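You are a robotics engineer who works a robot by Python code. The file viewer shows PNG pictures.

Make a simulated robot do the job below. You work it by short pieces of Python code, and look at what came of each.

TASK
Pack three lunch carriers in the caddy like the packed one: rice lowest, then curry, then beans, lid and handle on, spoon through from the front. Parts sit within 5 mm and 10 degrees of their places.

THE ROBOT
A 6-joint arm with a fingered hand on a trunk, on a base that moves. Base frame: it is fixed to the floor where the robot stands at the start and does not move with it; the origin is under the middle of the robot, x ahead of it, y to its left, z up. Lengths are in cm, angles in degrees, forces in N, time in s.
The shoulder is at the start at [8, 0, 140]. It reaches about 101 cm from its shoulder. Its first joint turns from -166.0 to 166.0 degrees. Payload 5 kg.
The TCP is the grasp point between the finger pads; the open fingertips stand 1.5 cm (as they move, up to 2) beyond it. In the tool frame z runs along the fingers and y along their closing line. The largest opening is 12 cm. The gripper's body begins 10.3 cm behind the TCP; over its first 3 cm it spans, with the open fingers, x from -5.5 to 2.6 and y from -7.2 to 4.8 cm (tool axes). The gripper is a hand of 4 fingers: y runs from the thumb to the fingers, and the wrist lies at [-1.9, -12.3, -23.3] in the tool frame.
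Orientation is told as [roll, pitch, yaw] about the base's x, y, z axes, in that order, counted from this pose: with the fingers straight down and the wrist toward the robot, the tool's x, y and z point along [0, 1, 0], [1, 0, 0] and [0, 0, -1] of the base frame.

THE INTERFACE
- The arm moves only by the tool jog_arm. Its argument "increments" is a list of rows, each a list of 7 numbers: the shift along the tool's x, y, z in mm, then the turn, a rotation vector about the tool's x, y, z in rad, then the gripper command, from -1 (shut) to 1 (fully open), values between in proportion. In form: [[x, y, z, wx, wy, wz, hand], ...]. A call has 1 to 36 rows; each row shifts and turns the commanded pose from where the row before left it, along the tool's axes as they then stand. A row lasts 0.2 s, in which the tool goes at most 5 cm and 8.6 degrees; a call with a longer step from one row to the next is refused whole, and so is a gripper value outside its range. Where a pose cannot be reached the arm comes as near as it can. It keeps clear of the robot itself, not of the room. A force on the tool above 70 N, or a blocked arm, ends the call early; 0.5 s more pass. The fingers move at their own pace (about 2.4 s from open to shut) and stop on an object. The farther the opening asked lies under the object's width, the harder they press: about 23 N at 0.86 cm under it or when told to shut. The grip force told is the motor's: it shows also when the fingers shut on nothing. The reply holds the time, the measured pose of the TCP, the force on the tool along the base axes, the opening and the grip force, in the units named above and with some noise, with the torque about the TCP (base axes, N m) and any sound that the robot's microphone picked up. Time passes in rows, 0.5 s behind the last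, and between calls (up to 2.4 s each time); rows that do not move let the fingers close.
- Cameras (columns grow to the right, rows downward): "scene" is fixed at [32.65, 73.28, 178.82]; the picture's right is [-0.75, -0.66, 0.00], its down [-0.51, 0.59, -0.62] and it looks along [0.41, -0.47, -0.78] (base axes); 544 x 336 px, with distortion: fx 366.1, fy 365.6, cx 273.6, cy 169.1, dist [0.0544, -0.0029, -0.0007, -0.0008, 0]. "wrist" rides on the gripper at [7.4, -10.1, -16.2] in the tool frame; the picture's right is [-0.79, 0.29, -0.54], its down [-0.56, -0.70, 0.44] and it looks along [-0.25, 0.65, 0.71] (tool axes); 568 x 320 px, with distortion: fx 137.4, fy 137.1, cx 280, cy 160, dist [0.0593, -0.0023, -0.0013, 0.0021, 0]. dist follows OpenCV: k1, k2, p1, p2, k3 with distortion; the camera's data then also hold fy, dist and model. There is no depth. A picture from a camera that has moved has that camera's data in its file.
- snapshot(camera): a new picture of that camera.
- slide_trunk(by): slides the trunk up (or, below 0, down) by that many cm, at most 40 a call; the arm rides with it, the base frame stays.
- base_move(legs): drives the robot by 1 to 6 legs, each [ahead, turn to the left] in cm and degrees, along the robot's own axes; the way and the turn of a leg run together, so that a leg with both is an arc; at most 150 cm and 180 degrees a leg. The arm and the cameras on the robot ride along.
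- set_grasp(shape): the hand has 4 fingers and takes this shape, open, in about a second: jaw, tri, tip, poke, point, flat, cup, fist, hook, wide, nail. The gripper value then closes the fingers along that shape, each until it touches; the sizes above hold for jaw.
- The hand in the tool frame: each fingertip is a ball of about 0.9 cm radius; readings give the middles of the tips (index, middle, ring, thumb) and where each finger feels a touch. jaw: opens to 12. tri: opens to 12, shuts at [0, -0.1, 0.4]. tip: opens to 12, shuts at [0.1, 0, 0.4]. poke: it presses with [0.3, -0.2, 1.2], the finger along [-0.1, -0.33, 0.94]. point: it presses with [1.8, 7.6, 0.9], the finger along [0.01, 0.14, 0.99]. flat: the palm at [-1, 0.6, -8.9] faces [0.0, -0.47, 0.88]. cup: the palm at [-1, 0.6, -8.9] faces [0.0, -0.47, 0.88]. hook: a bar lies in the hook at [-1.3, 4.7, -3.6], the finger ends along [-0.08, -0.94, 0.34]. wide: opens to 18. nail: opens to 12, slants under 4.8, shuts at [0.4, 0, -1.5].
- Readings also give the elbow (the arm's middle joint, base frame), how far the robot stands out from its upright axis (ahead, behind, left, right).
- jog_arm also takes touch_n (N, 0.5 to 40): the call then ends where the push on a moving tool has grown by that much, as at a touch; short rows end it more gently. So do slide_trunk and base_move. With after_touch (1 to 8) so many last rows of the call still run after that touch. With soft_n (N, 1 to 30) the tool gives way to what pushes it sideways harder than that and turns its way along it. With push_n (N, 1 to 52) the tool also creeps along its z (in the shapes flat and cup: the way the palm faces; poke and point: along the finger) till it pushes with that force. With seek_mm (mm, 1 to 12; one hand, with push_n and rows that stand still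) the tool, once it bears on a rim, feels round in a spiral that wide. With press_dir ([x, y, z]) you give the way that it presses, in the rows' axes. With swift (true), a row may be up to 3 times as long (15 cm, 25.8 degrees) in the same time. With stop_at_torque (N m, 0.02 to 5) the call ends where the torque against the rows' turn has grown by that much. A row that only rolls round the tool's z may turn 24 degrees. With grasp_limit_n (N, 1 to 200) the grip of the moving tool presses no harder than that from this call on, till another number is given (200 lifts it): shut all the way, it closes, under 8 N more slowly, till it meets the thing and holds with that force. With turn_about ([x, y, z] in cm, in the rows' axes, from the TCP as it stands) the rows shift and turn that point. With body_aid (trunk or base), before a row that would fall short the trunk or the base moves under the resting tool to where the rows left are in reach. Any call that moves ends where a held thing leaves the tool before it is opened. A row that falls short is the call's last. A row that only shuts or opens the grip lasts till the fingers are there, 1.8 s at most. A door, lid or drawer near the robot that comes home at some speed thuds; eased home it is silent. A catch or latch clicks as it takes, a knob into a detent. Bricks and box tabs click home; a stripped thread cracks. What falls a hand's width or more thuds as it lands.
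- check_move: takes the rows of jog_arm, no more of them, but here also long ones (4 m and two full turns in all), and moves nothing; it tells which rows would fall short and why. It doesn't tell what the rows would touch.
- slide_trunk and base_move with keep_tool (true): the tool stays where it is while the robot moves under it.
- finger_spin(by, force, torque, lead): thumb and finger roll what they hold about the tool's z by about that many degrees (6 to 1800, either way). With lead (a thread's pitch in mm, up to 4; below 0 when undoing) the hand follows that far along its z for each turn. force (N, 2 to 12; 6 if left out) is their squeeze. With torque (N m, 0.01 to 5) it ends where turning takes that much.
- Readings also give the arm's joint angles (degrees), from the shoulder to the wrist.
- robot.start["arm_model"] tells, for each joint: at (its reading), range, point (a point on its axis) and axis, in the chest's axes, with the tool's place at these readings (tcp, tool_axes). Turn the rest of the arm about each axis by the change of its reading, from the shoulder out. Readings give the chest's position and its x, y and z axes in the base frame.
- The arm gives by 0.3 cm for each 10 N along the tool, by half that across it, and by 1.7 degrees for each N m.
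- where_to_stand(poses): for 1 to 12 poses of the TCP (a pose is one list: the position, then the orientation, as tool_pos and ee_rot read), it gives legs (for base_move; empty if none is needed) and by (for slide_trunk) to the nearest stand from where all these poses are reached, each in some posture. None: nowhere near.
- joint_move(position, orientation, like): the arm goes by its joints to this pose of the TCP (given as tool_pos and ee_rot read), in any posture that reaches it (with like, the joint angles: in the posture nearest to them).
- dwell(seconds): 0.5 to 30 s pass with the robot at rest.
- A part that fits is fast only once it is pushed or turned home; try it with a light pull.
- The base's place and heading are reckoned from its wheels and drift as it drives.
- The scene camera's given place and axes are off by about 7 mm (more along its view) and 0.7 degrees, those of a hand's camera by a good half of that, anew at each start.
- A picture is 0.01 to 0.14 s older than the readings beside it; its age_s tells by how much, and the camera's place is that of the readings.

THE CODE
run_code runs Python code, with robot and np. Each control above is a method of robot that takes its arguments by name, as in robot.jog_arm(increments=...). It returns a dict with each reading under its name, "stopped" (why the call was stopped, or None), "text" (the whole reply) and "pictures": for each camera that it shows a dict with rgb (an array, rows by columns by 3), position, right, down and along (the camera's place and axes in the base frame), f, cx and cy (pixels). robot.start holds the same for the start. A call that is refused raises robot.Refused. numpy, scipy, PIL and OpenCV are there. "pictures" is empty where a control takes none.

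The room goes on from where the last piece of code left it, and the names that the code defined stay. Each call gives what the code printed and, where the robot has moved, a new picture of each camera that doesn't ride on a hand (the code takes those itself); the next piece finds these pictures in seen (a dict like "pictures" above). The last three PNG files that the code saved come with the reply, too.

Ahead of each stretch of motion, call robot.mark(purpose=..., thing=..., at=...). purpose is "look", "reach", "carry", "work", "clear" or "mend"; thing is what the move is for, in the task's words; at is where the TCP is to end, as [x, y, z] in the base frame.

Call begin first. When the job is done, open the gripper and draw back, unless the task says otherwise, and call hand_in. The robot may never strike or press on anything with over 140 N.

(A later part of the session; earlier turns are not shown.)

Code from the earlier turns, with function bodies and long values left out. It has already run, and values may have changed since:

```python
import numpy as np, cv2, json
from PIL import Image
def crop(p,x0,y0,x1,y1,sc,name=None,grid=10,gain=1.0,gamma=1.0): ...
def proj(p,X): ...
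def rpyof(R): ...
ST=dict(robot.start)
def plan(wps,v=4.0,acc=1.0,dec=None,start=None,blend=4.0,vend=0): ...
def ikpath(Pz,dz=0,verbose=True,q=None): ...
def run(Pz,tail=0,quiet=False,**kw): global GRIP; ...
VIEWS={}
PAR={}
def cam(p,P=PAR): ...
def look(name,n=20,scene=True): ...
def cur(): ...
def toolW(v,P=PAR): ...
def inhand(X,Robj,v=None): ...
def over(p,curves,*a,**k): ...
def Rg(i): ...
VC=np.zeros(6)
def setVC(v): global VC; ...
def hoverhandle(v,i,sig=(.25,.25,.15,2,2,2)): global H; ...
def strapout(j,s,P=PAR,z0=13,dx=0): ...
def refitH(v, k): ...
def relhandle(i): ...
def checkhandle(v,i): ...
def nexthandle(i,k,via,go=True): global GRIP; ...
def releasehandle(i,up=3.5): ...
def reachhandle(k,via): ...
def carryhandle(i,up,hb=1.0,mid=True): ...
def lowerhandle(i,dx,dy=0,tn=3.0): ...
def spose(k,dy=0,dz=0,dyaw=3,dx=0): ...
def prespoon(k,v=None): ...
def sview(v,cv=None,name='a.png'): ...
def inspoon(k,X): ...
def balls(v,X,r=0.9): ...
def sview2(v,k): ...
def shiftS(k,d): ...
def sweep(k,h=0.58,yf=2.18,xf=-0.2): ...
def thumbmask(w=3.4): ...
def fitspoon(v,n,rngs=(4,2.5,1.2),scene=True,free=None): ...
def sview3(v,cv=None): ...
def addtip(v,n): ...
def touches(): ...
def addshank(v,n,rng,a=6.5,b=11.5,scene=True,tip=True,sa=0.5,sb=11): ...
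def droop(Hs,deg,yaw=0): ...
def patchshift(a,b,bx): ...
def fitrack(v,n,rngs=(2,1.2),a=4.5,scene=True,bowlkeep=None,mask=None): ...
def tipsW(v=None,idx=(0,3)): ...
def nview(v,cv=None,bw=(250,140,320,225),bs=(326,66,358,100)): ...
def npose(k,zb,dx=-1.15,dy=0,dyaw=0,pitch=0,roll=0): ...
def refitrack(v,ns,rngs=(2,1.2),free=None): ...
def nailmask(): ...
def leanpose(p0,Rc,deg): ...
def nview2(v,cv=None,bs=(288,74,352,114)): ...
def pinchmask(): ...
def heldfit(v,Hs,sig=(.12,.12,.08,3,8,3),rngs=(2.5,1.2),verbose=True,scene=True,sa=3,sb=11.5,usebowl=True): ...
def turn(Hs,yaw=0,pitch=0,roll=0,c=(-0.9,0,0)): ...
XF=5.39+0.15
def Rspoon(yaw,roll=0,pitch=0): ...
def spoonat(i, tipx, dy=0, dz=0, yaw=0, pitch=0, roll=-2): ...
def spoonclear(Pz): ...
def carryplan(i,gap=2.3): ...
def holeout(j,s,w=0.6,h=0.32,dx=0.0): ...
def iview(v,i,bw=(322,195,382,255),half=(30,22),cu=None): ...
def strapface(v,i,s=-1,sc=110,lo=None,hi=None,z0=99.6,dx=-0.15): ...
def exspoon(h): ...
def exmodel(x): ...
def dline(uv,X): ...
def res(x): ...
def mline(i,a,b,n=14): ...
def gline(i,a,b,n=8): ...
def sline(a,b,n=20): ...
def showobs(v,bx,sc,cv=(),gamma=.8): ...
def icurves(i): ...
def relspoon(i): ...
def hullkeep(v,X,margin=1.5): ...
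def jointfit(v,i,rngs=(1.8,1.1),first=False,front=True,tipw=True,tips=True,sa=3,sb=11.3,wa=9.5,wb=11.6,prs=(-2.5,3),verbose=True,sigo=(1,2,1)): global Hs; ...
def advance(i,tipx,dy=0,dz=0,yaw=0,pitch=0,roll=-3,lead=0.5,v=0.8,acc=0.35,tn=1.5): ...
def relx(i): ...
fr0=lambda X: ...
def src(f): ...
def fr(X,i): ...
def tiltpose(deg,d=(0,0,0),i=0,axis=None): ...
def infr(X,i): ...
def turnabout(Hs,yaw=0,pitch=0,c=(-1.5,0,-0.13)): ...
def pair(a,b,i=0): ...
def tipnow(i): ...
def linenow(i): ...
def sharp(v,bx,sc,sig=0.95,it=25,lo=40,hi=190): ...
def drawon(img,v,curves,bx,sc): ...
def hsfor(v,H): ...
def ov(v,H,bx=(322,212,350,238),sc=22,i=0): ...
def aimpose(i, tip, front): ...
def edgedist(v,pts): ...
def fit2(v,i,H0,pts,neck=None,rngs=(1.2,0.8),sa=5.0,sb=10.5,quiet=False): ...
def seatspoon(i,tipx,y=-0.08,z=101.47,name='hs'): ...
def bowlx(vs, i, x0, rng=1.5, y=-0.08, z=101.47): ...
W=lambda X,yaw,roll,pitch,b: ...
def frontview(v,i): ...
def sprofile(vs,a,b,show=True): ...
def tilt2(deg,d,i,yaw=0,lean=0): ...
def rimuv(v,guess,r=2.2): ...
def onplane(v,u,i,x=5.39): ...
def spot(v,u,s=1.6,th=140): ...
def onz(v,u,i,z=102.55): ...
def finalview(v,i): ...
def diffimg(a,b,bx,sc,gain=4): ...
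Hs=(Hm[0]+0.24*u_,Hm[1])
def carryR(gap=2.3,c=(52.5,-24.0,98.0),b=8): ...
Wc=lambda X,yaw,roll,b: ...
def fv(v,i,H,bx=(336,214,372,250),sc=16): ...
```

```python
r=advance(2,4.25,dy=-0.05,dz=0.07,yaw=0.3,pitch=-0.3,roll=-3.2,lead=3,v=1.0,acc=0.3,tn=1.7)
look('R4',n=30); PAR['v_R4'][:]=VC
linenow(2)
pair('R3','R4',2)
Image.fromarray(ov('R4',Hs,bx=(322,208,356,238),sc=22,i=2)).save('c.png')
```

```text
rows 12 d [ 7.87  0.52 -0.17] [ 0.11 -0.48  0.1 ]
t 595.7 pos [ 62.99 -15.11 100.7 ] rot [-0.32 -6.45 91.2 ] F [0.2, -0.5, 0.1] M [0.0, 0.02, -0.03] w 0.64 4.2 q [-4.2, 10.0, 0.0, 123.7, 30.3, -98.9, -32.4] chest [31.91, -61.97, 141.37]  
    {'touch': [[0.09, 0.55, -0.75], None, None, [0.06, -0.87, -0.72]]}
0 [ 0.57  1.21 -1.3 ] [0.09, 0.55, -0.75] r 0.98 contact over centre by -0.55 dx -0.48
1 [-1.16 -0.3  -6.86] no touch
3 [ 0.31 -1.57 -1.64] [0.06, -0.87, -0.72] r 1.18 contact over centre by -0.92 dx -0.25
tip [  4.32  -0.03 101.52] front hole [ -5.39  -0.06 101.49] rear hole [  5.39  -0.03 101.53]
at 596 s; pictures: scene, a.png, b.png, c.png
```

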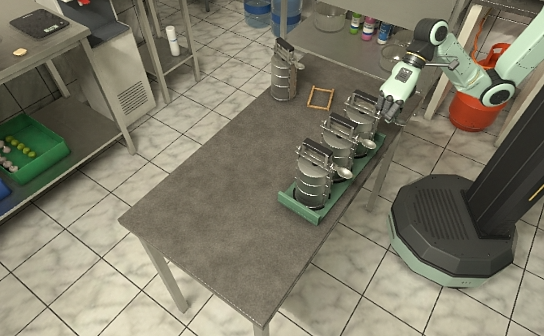

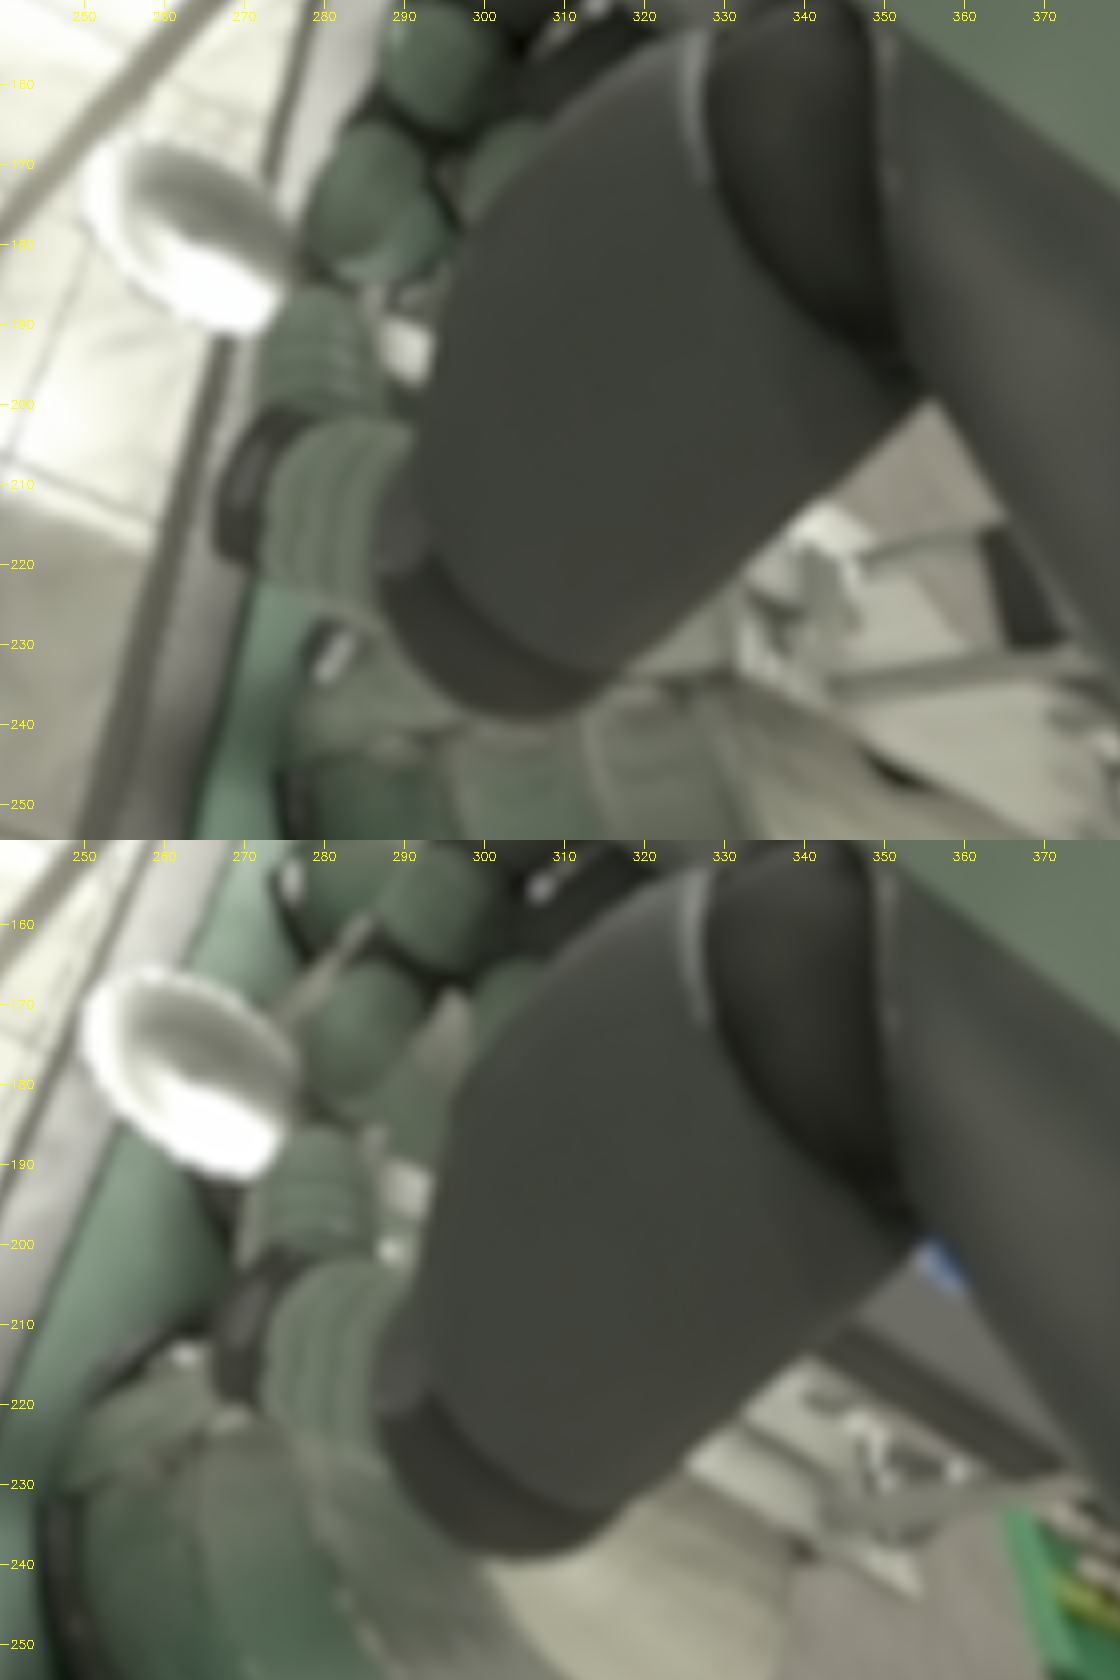

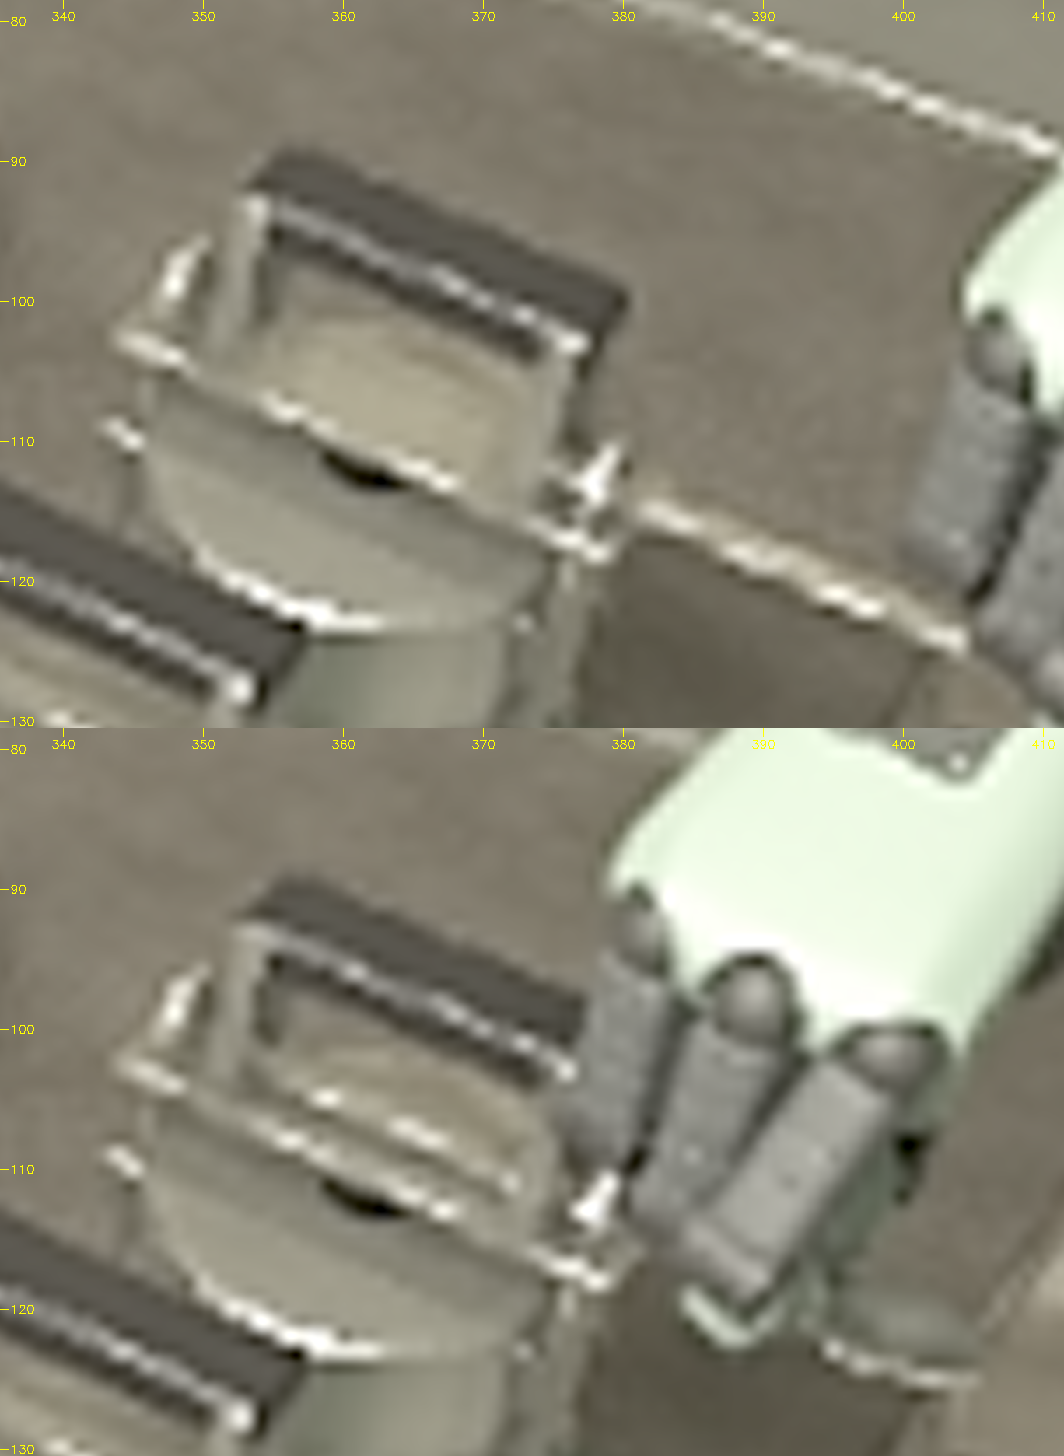

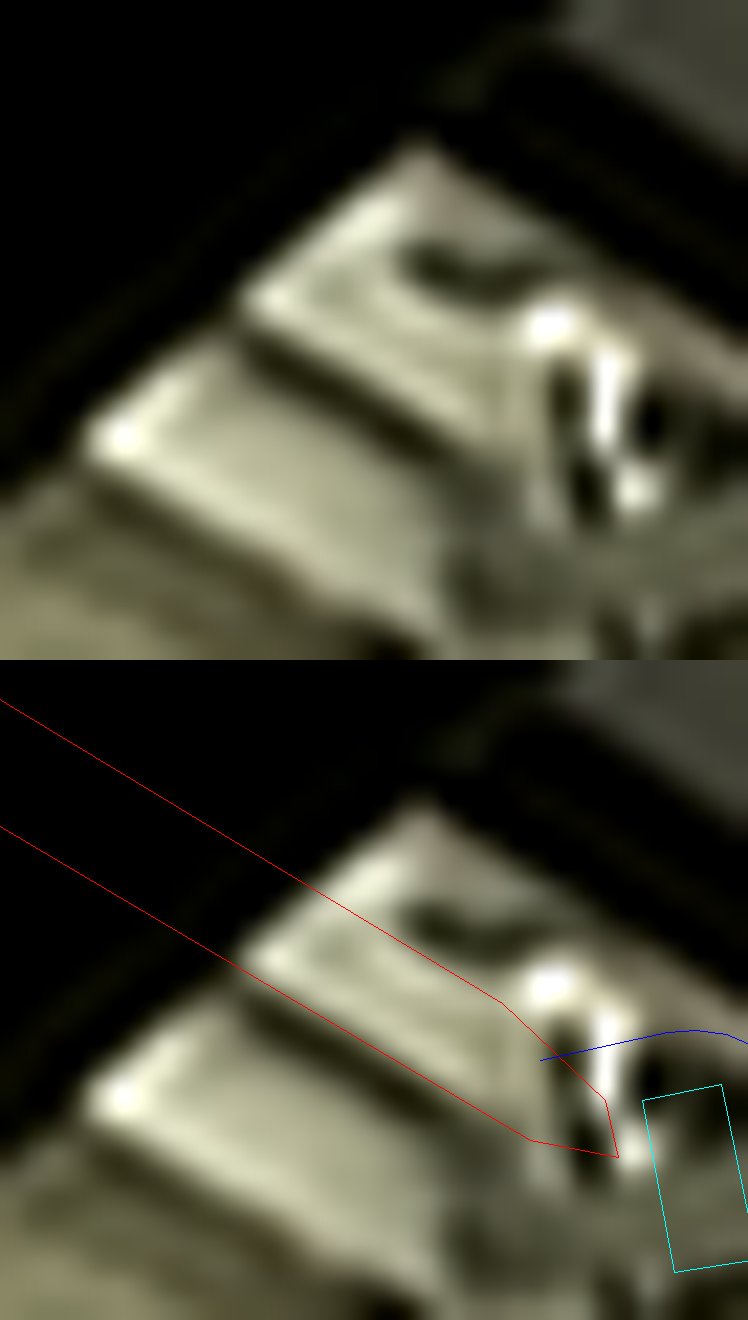

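```python
H4=fit2('R4',2,Hs,[(334.0,223.0),(340.0,226.3)],sa=5.0,sb=10.0)
setVC('R4'); HsR4=Hs; linenow(2)
PIN=np.array([0.05,-0.2,-0.72])
fs=[0.06,0.18,0.36,0.56,0.75,0.9,1.0]
Pz=[(*cur(),-1)]+[(*tilt2(11.5*f,(0.5*f*f,0,0.06*f),2,yaw=-1.4*f,lean=0.8*f),-1) for f in fs]
o=ikpath(Pz); print(rpyof(Pz[-1][1]),Pz[-1][0])
```

```text
R4 pinch [ -9.78  -0.15 101.56] front [ -0.14 101.56] tip [  4.36  -0.1  101.55] | in tool tip [-13.71   0.43  -0.55] neck [ 0.41 -0.21 -0.71] VC [-0.16  0.1   0.19] edge [ 0.16 -0.09] ['pr', 'lid', 'sb', 'pl', 'sl']
tip [  4.36  -0.09 101.64] front hole [ -5.39  -0.12 101.6 ] rear hole [  5.39  -0.09 101.65]
rows 7 ikerr 0.01 qmin [ -9.   6.   0. 123.  19. -99. -36.] qmax [ -4.  10.   0. 129.  30. -92. -32.] dq 2.0 elbow zmin [ 43. -51. 101.]
[-11.78  -7.25  89.79] [ 63.64 -15.07 100.79]
at 596 s; pictures: none, as the robot has not moved
```

```python
Pz=[(*cur(),-1)]+[(*tilt2(11.5*f,(0.45*f*f,0,0.04*f),2,yaw=-1.4*f,lean=0.8*f),-1) for f in fs]
robot.mark(purpose='carry',thing='spoon',at=[65.7,-15.0,101.1])
r=run(Pz,tail=1,touch_n=2.2); touches()
look('R5',n=30); PAR['v_R5'][:]=VC
t,R=toolW('R5'); print('pinch',infr(t+R@PIN,2),'ring',infr(t+R@ST['fingertips'][2],2))
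# first guess: spoon keeps its direction in the room and moves with the pinch
t4,R4_=toolW('R4'); Rs=R4_@HsR4[1]; Xn=t+R@[0.5,-0.21,-0.75]-Rs@[-1.5,0,-0.13]
H5=inhand(Xn,Rs,'R5')
pair('R4','R5',2)
Image.fromarray(np.hstack([ov('R5',H5,bx=(318,212,350,240),sc=22,i=2)])).save('c.png')
```

```text
t 597.7 pos [ 63.55 -15.06 100.88] rot [-12.09  -7.25  89.94] F [-0.7, 0.6, -0.5] M [-0.01, -0.01, -0.02] w 0.51 3.3 q [-9.2, 5.7, 0.0, 128.8, 18.9, -92.0, -35.7] chest [31.92, -61.97, 141.37]  
    {'touch': [[0.75, 0.46, -0.68], None, None, [0.58, -0.89, -0.71]]}
0 [ 0.49  1.12 -1.38] [0.75, 0.46, -0.68] r 1.00 contact over centre by -0.70 dx 0.26
1 [-1.07 -0.44 -6.31] no touch
3 [ 0.2  -1.46 -1.55] [0.58, -0.89, -0.71] r 1.08 contact over centre by -0.84 dx 0.38
pinch [ -9.    -0.14 101.73] ring [ -7.2   -1.66 108.73]
at 598 s; pictures: scene, a.png, b.png, c.png
```

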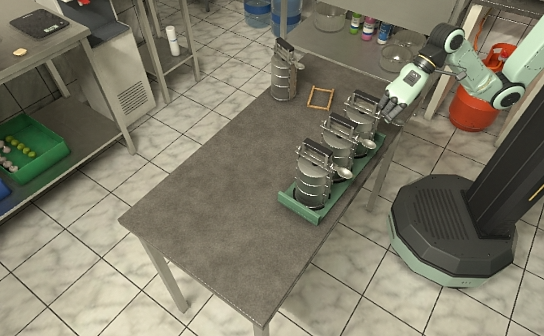

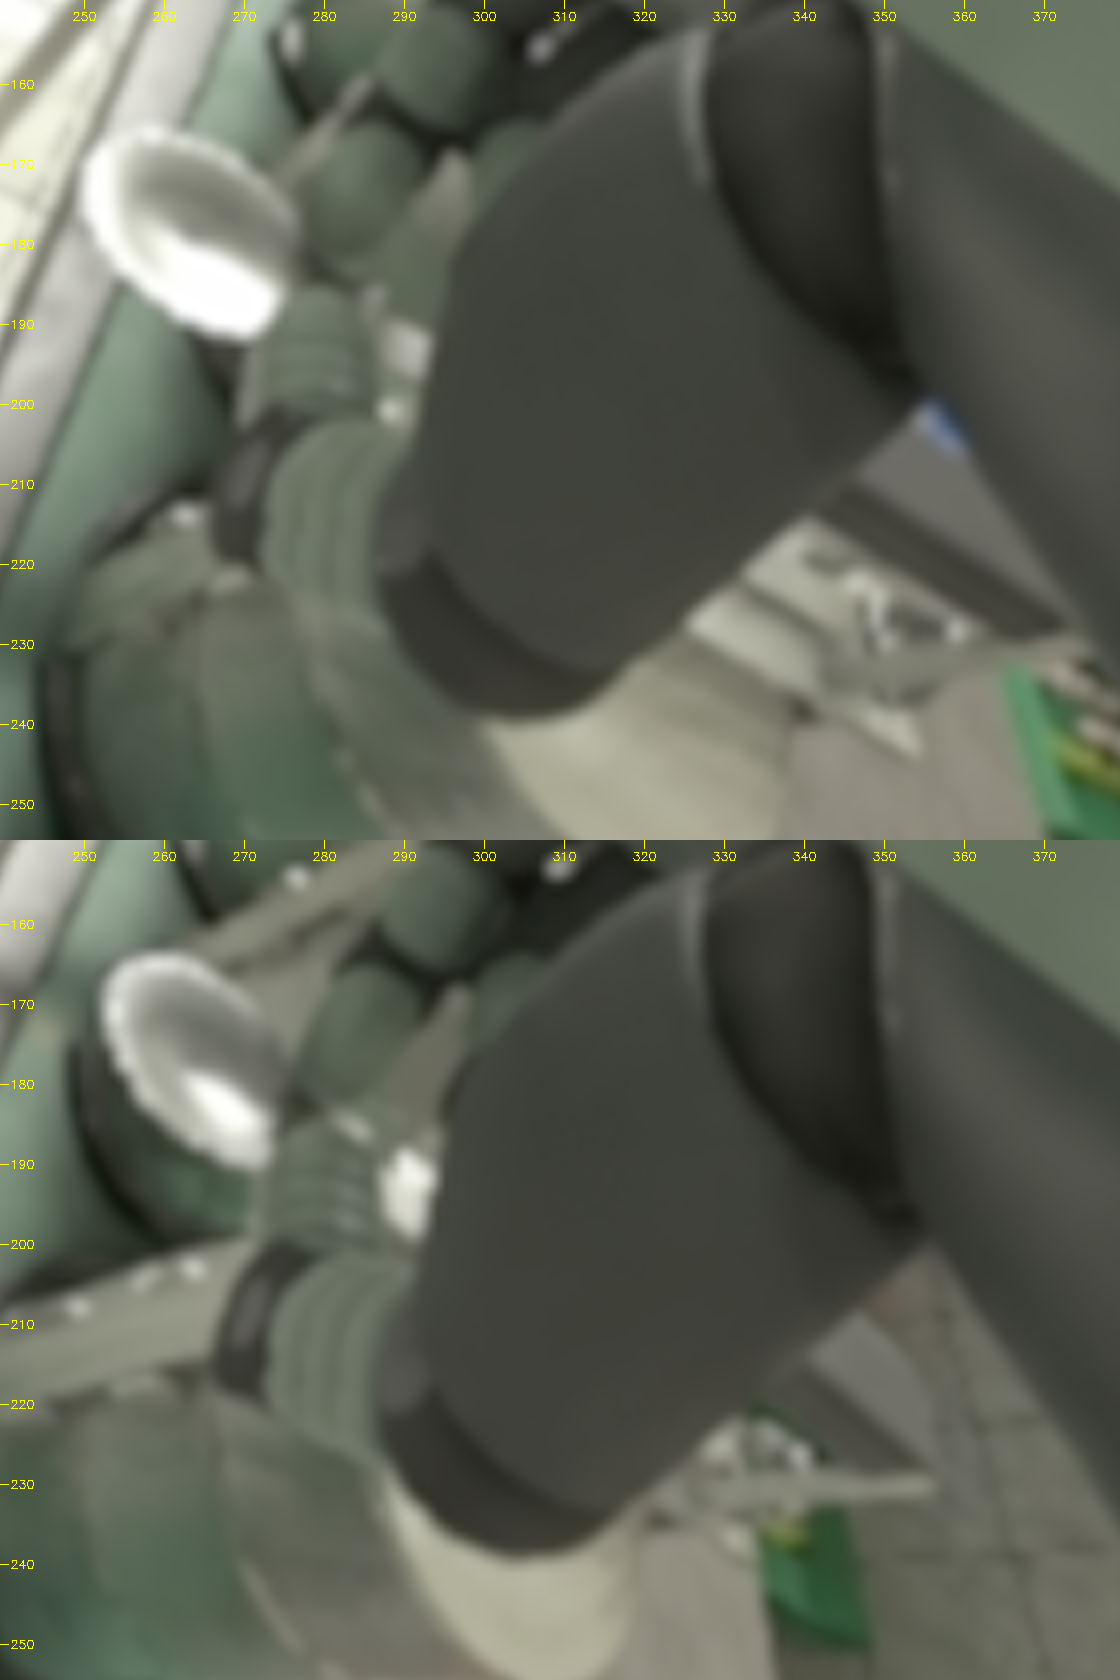

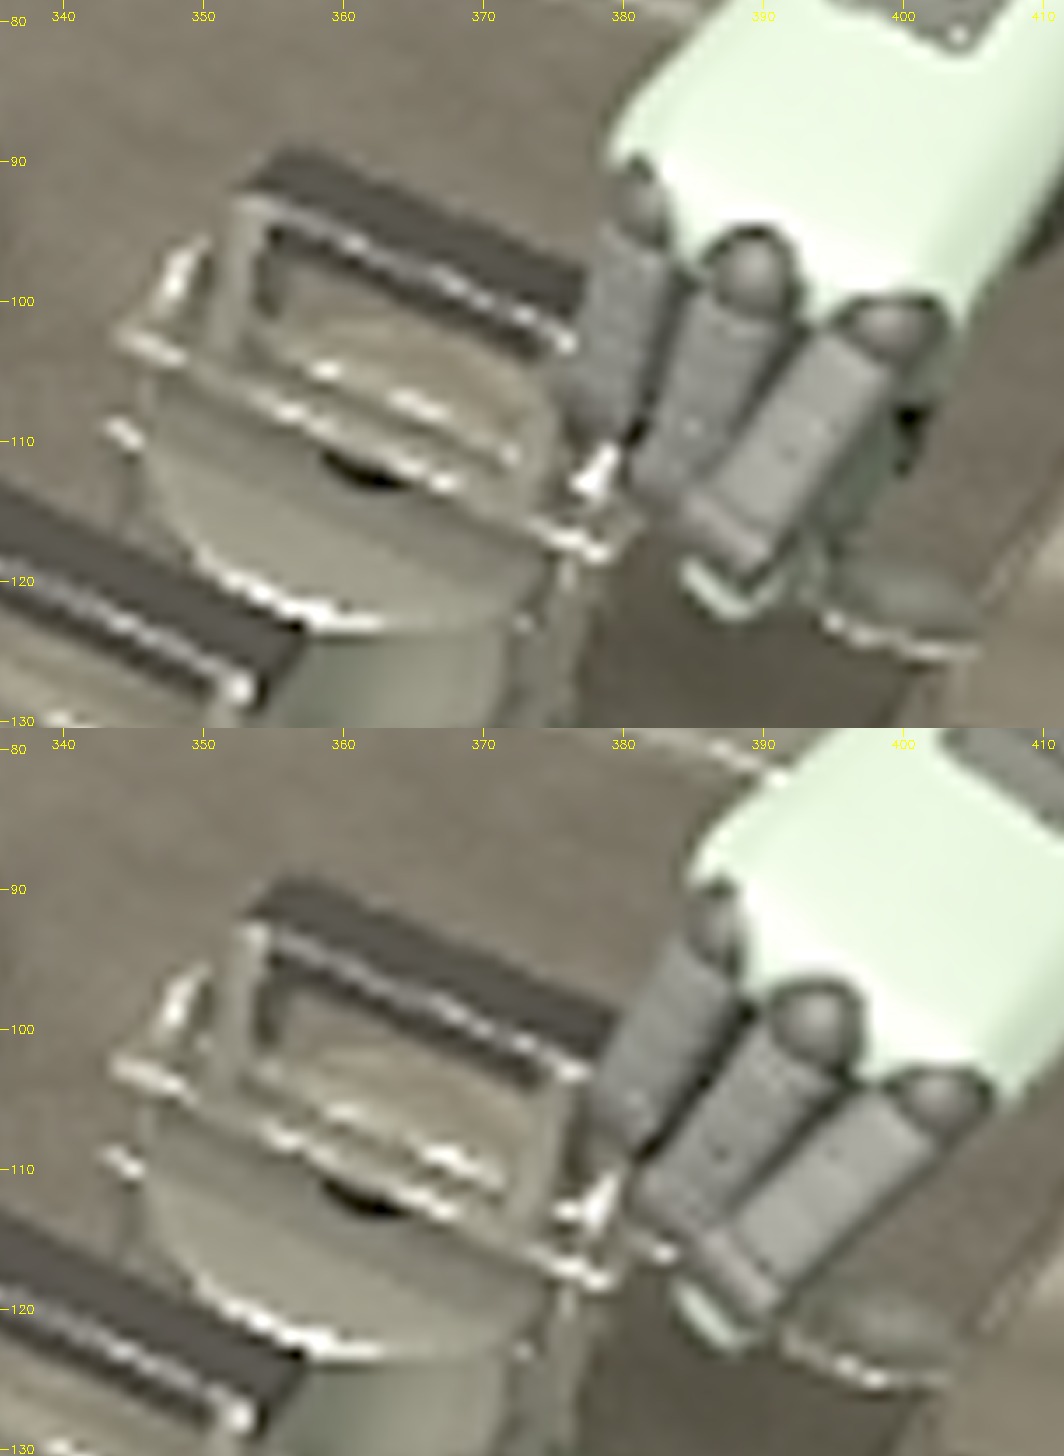

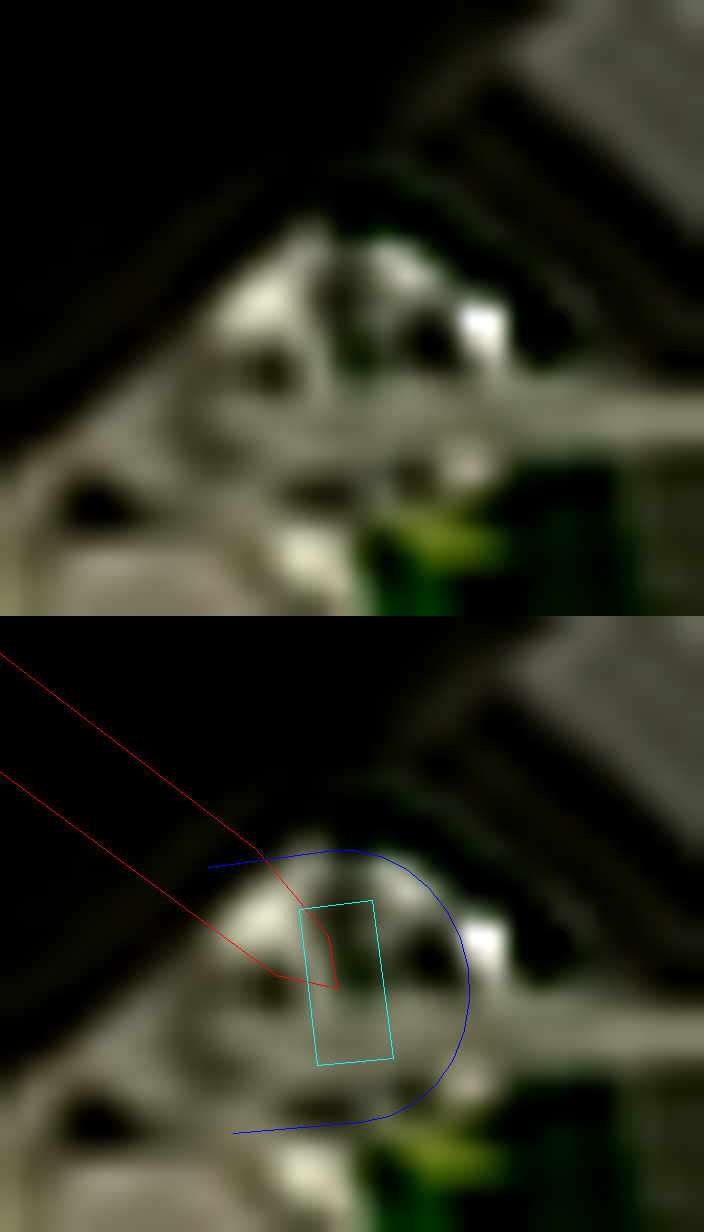

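```python
bx=(320,214,346,238); sc=17
Image.fromarray(np.vstack([np.hstack([sharp(v,bx,sc) for v in('sAj2','sAj3','sAj4','R5')]),np.hstack([crop(cam(v),*bx,sc,gamma=.8) for v in('sAj2','sAj3','sAj4','R5')])])).save('a.png')
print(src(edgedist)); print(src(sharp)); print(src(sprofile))
NK=np.array([0.5,-0.21,-0.75])
V5=PAR['v_R5'].copy()
for pts in (None,[(328.6,226.6),(329.8,227.4)]):
    PAR['v_R5'][:]=V5
    H5b=fit2('R5',2,H5,pts,NK,rngs=(1.5,1.0,0.8))
print('bowlx',bowlx('R5_s',2,4.8,y=-0.15,z=101.55),bowlx('R4_s',2,4.3,y=-0.15,z=101.55))
```

```text
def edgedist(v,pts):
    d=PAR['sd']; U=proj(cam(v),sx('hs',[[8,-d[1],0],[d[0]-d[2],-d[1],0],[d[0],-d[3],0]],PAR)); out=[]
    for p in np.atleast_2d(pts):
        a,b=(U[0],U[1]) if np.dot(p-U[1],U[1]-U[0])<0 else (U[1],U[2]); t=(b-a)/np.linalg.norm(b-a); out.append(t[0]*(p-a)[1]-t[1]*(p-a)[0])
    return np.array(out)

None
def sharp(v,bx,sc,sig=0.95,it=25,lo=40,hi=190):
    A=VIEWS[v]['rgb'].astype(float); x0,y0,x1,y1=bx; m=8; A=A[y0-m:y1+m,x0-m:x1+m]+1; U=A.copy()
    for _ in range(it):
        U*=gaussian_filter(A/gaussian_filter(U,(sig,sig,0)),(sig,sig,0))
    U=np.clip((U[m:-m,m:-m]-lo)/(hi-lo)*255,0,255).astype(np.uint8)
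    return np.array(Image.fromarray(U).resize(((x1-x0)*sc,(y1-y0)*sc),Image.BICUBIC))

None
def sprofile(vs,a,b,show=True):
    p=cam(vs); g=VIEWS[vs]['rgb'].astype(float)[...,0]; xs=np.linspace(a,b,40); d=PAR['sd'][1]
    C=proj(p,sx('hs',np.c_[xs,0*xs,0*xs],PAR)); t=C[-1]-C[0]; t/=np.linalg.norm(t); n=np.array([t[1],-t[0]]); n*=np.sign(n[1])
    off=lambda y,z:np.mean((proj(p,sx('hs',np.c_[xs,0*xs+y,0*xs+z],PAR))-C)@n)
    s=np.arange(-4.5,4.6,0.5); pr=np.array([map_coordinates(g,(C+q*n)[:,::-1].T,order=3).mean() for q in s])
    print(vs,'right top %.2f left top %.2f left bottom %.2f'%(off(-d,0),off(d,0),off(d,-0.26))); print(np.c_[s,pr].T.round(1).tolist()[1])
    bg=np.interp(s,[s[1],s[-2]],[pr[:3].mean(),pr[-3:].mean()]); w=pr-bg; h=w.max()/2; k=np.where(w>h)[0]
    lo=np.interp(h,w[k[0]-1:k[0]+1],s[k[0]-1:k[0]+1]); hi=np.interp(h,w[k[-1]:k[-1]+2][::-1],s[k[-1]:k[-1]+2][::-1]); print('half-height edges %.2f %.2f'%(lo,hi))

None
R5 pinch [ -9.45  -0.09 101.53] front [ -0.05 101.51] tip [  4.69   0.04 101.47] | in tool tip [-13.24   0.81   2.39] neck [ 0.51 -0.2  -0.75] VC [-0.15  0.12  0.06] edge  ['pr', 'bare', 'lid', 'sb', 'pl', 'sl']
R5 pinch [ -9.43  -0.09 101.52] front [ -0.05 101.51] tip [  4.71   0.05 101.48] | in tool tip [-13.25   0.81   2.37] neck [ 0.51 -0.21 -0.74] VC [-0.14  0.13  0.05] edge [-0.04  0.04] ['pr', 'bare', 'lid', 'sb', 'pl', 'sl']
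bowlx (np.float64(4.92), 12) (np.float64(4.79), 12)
at 598 s; pictures: a.png
```

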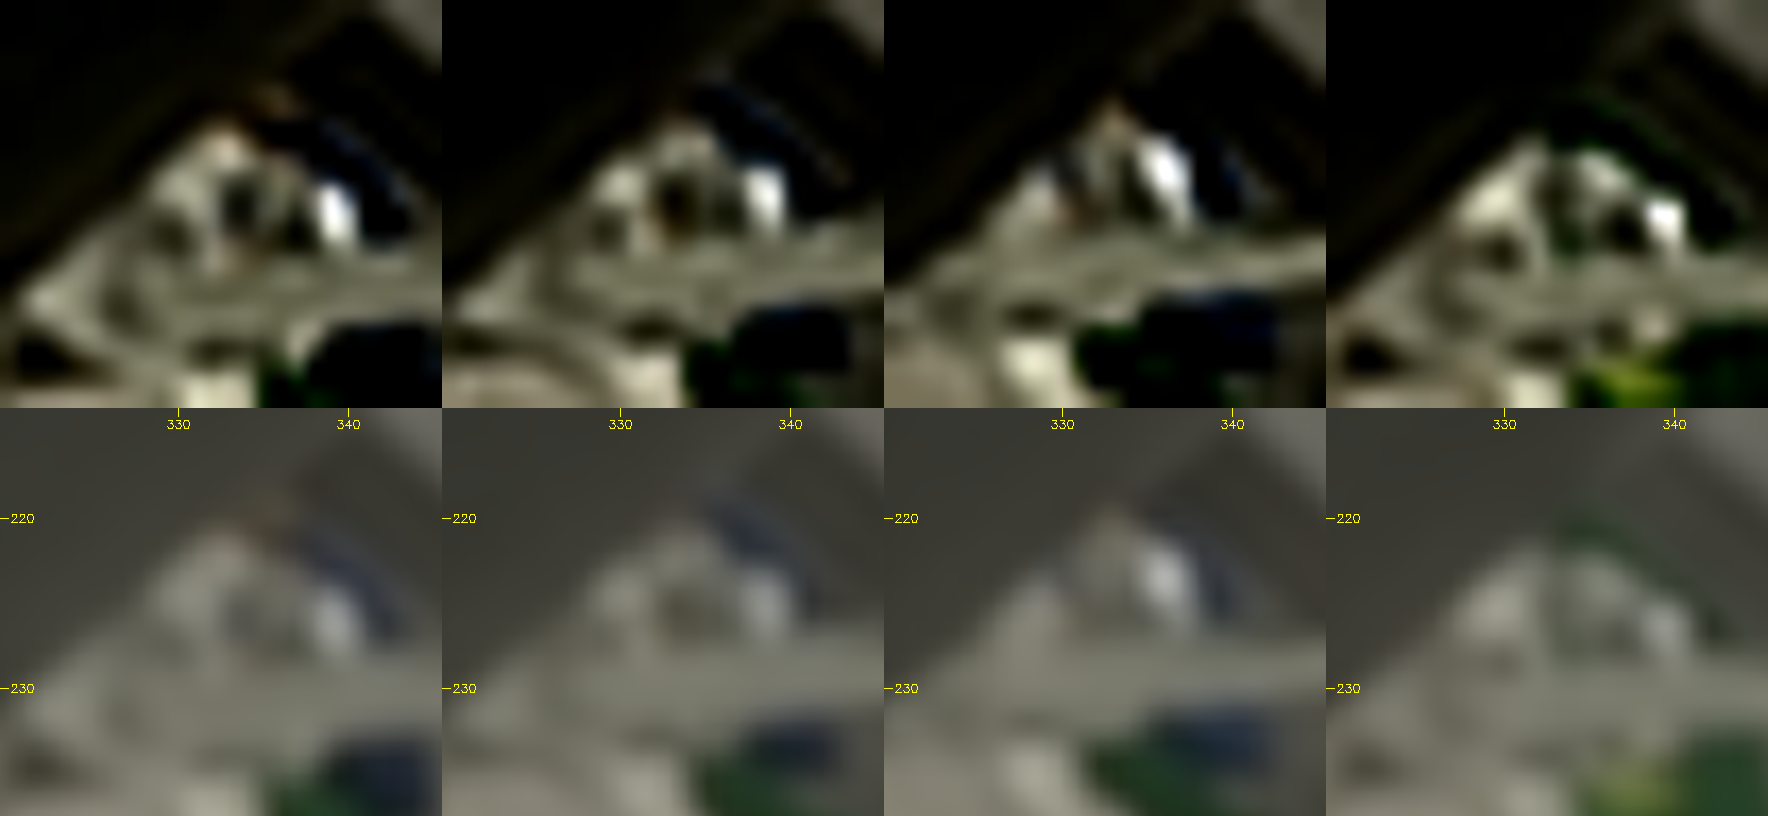

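```python
for v,pts in(('sAj2',[(329.3,225.8),(330.7,226.6)]),('sAj3',[(329.0,225.3),(330.3,226.1)])):
    fit2(v,1,H5b,pts,NK,rngs=(1.5,1.0,0.8)); print('   bowlx',bowlx(v+'_s',1,4.9,y=-0.15,z=101.55))
print('   bowlx',bowlx('sAj4_s',1,5.5,y=-0.15,z=101.55))
for v in('sBi9','sBj1','sBj2','sBj3'):
    try: fit2(v,0,H5b,None,NK,rngs=(1.5,1.0,0.8))
    except Exception as e: print(v,e)
H5b=fit2('R5',2,H5b,[(328.6,226.6),(329.8,227.4)],NK,rngs=(1.0,0.8))
Image.fromarray(np.hstack([ov('R5',H5b,bx=(318,212,350,240),sc=22,i=2)])).save('c.png')
u=np.round(proj(cam('R5_s'),np.r_[PAR['g2'][:2],102]+Rg(2)@[0,0,0])[0]).astype(int); bx=(u[0]-24,u[1]-16,u[0]+24,u[1]+14)
A=np.vstack([crop(cam('R5_s'),*bx,18,gamma=.8),over(cam('R5_s'),icurves(2)[:7],bx,18)])
Hq=fit2('sAj3',1,H5b,[(329.0,225.3),(330.3,226.1)],NK,rngs=(1.0,0.8),quiet=True)
u=np.round(proj(cam('sAj3_s'),np.r_[PAR['g1'][:2],102]+Rg(1)@[0,0,0])[0]).astype(int); bx=(u[0]-24,u[1]-16,u[0]+24,u[1]+14)
B=np.vstack([crop(cam('sAj3_s'),*bx,18,gamma=.8),over(cam('sAj3_s'),icurves(1)[:7],bx,18)])
Image.fromarray(np.hstack([B,A])).save('b.png')
```

```text
sAj2 pinch [ -9.03  -0.05 101.34] front [  0.04 101.4 ] tip [  5.1    0.32 101.59] | in tool tip [-13.32   0.85   2.01] neck [ 0.5  -0.23 -0.74] VC [-0.04  0.11  0.09] edge [ 0.09 -0.06] ['pr', 'barr', 'bare', 'lid', 'sb', 'pl', 'sl']
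   bowlx (np.float64(5.09), 14)
sAj3 pinch [ -9.12   0.04 101.62] front [  0.13 101.67] tip [  5.01   0.37 101.79] | in tool tip [-13.26   1.03   2.23] neck [ 0.51 -0.23 -0.74] VC [-0.01  0.14  0.25] edge [ 0.03 -0.  ] ['pr', 'lid', 'sb', 'pl', 'sl']
   bowlx (np.float64(5.14), 14)
   bowlx (np.float64(5.73), 14)
sBi9 pinch [ -8.9    0.09 101.31] front [  0.05 101.34] tip [  5.24  -0.07 101.43] | in tool tip [-13.36   0.26   2.  ] neck [ 0.5  -0.21 -0.75] VC [-0.15 -0.01  0.03] edge  ['pr', 'bare', 'lid', 'sb', 'pl', 'sl']
sBj1 pinch [ -9.06   0.12 101.46] front [  0.05 101.33] tip [  5.07  -0.16 100.98] | in tool tip [-13.33   0.25   2.15] neck [ 0.5  -0.21 -0.75] VC [-0.03  0.08  0.11] edge  ['pr', 'lid', 'sb', 'pl', 'sl']
sBj2 pinch [ -8.78  -0.01 101.38] front [ -0.02 101.31] tip [  5.36  -0.07 101.09] | in tool tip [-13.31   0.46   2.18] neck [ 0.51 -0.21 -0.75] VC [-0.04  0.12 -0.1 ] edge  ['pr', 'barr', 'bare', 'lid', 'sb', 'pl', 'sl']
sBj3 pinch [ -9.    -0.13 101.42] front [ -0.18 101.35] tip [  5.13  -0.32 101.14] | in tool tip [-13.29   0.52   2.3 ] neck [ 0.5  -0.21 -0.75] VC [-0.01  0.07  0.07] edge  ['pr', 'lid', 'sb', 'pl', 'sl']
R5 pinch [ -9.41  -0.08 101.5 ] front [ -0.04 101.49] tip [  4.73   0.04 101.49] | in tool tip [-13.26   0.8    2.33] neck [ 0.51 -0.2  -0.75] VC [-0.11  0.14  0.02] edge [-0.01  0.  ] ['pr', 'bare', 'lid', 'sb', 'pl', 'sl']
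at 598 s; pictures: c.png, b.png
```

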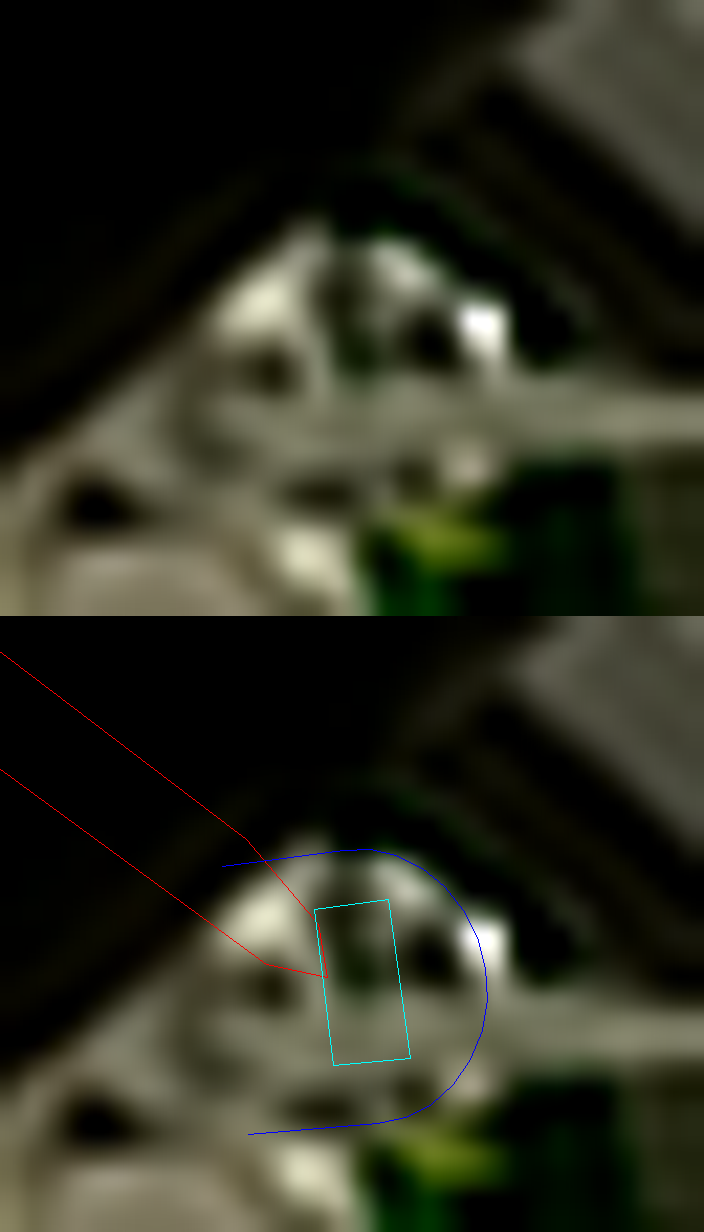

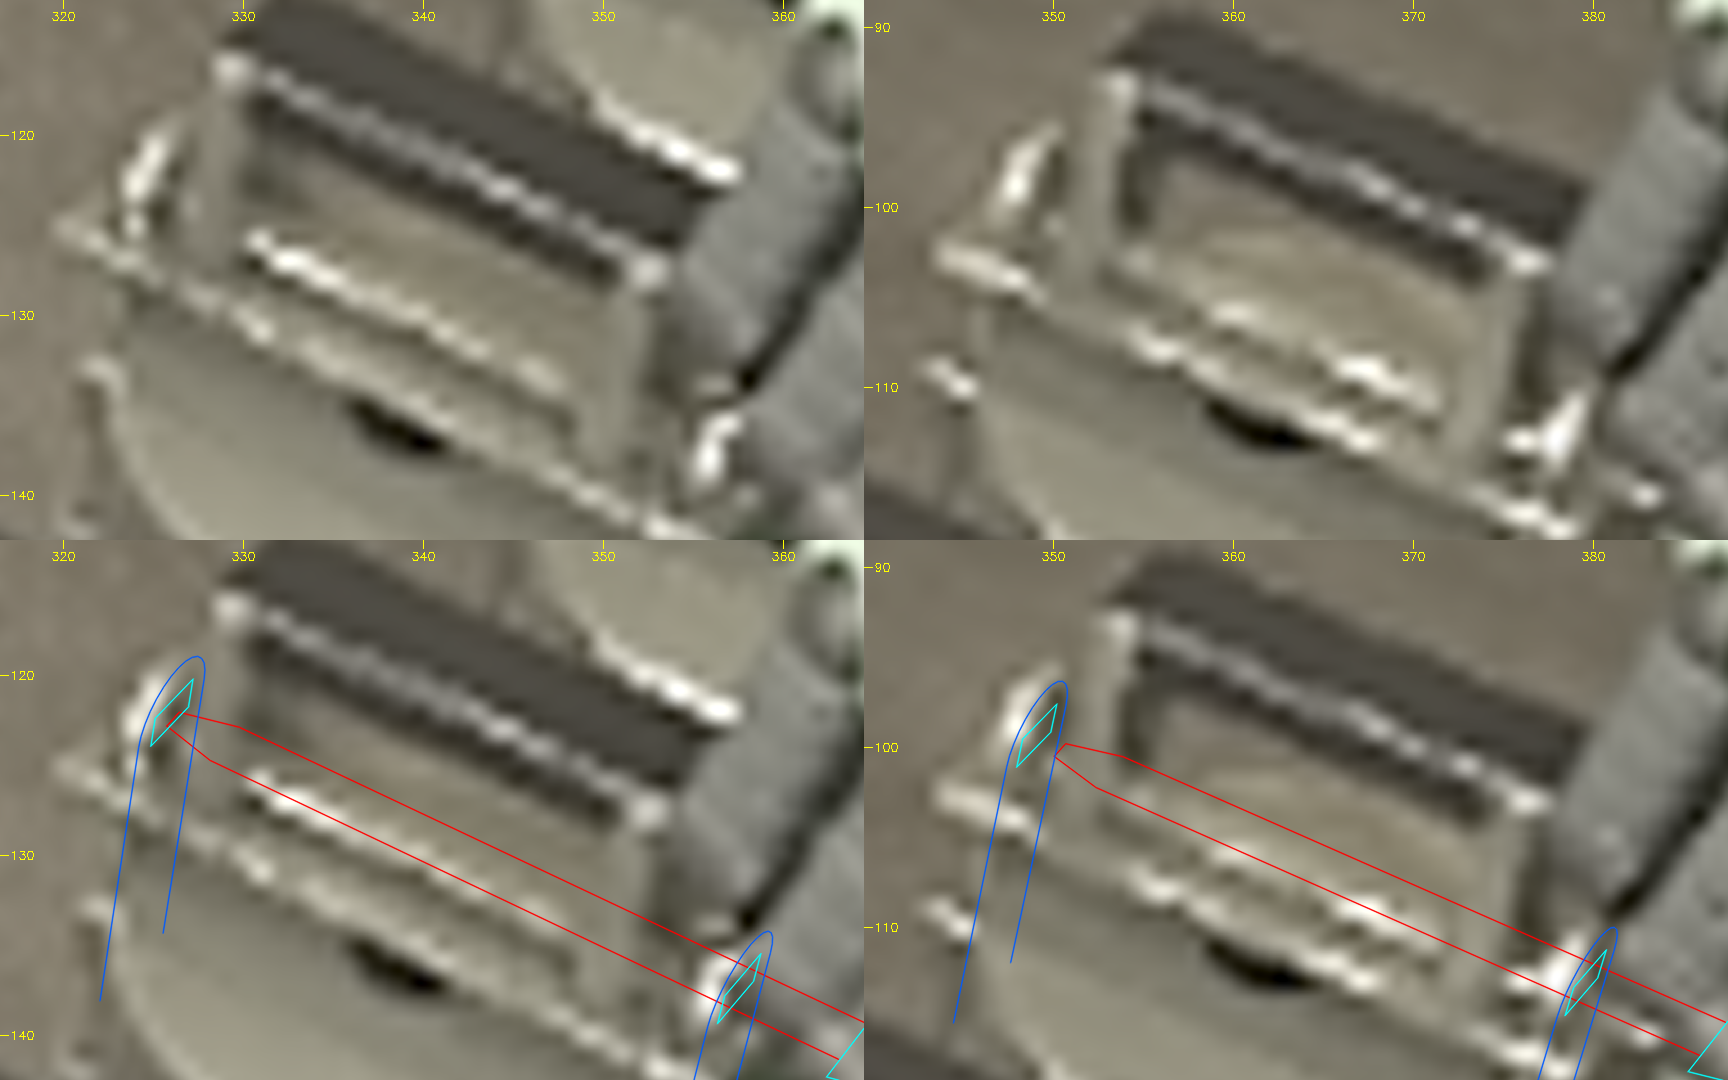

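```python
PAR['v_R5'][:]=[-0.14,0.13,0.06,*PAR['v_R5'][3:]]; setVC('R5'); Hs=H5b
L=linenow(2)
at=lambda L,x:L[0]+(L[1]-L[0])*(x-L[0,0])/(L[1,0]-L[0,0])
fz=at(L,-5.39)
p1,R1=aimpose(2,L[0]+[0.15,-0.10,0.2],fz[1:]+[-0.02,0.02])
p0,Rc=cur(); print(p1-p0,rpyof(R1),rpyof(Rc))
Pz=plan([(p1,R1,None)],v=0.25,acc=0.2,dec=0.15); print(len(Pz))
r=run(Pz,tail=1,touch_n=1.8); touches()
look('R6',n=40); PAR['v_R6'][:]=VC
linenow(2)
bx=(320,214,346,238); sc=17
Image.fromarray(np.vstack([np.hstack([sharp(v,bx,sc) for v in('sAj3','R5','R6')]),np.hstack([crop(cam(v),*bx,sc,gamma=.8) for v in('sAj3','R5','R6')])])).save('a.png')
H6=fit2('R6',2,Hs,None,NK,rngs=(1.2,0.8)); print('bowlx',bowlx('R6_s',2,4.9,y=-0.15,z=101.55))
bx=(340,88,388,118)
Image.fromarray(np.vstack([crop(cam(v+'_s'),*bx,18,gamma=.8) for v in('R5','R6')])).save('b.png')
```

```text
tip [  4.7    0.04 101.52] front hole [ -5.39  -0.05 101.53] rear hole [  5.39   0.04 101.52]
[ 0.16  0.02 -0.04] [-13.1   -7.33  89.62] [-12.09  -7.25  89.94]
5
t 598.9 pos [ 63.65 -15.08 100.63] rot [-12.98  -7.22  89.49] F [0.1, -0.3, 0.1] M [-0.05, 0.0, -0.03] w 0.54 2.8 q [-9.7, 5.5, 0.0, 128.9, 17.7, -91.3, -35.6] chest [31.9, -61.98, 141.37]  
    {'touch': [[0.84, 0.49, -0.63], None, None, [0.55, -0.93, -0.62]]}
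0 [ 0.65  1.07 -1.54] [0.84, 0.49, -0.63] r 1.10 contact over centre by -0.91 dx 0.19
1 [-1.25 -0.49 -6.31] no touch
3 [ 0.2  -1.46 -1.55] [0.55, -0.93, -0.62] r 1.13 contact over centre by -0.93 dx 0.35
tip [  4.78  -0.13 101.49] front hole [ -5.39  -0.11 101.34] rear hole [  5.39  -0.13 101.5 ]
R6 pinch [ -9.2   -0.05 101.31] front [ -0.   101.39] tip [  4.94   0.12 101.62] | in tool tip [-13.25   1.     2.25] neck [ 0.51 -0.21 -0.75] VC [0.02 0.2  0.09] edge  ['pr', 'barr', 'bare', 'lid', 'sb', 'pl', 'sl']
bowlx (np.float64(5.3), 10)
at 599 s; pictures: scene, a.png, b.png
```

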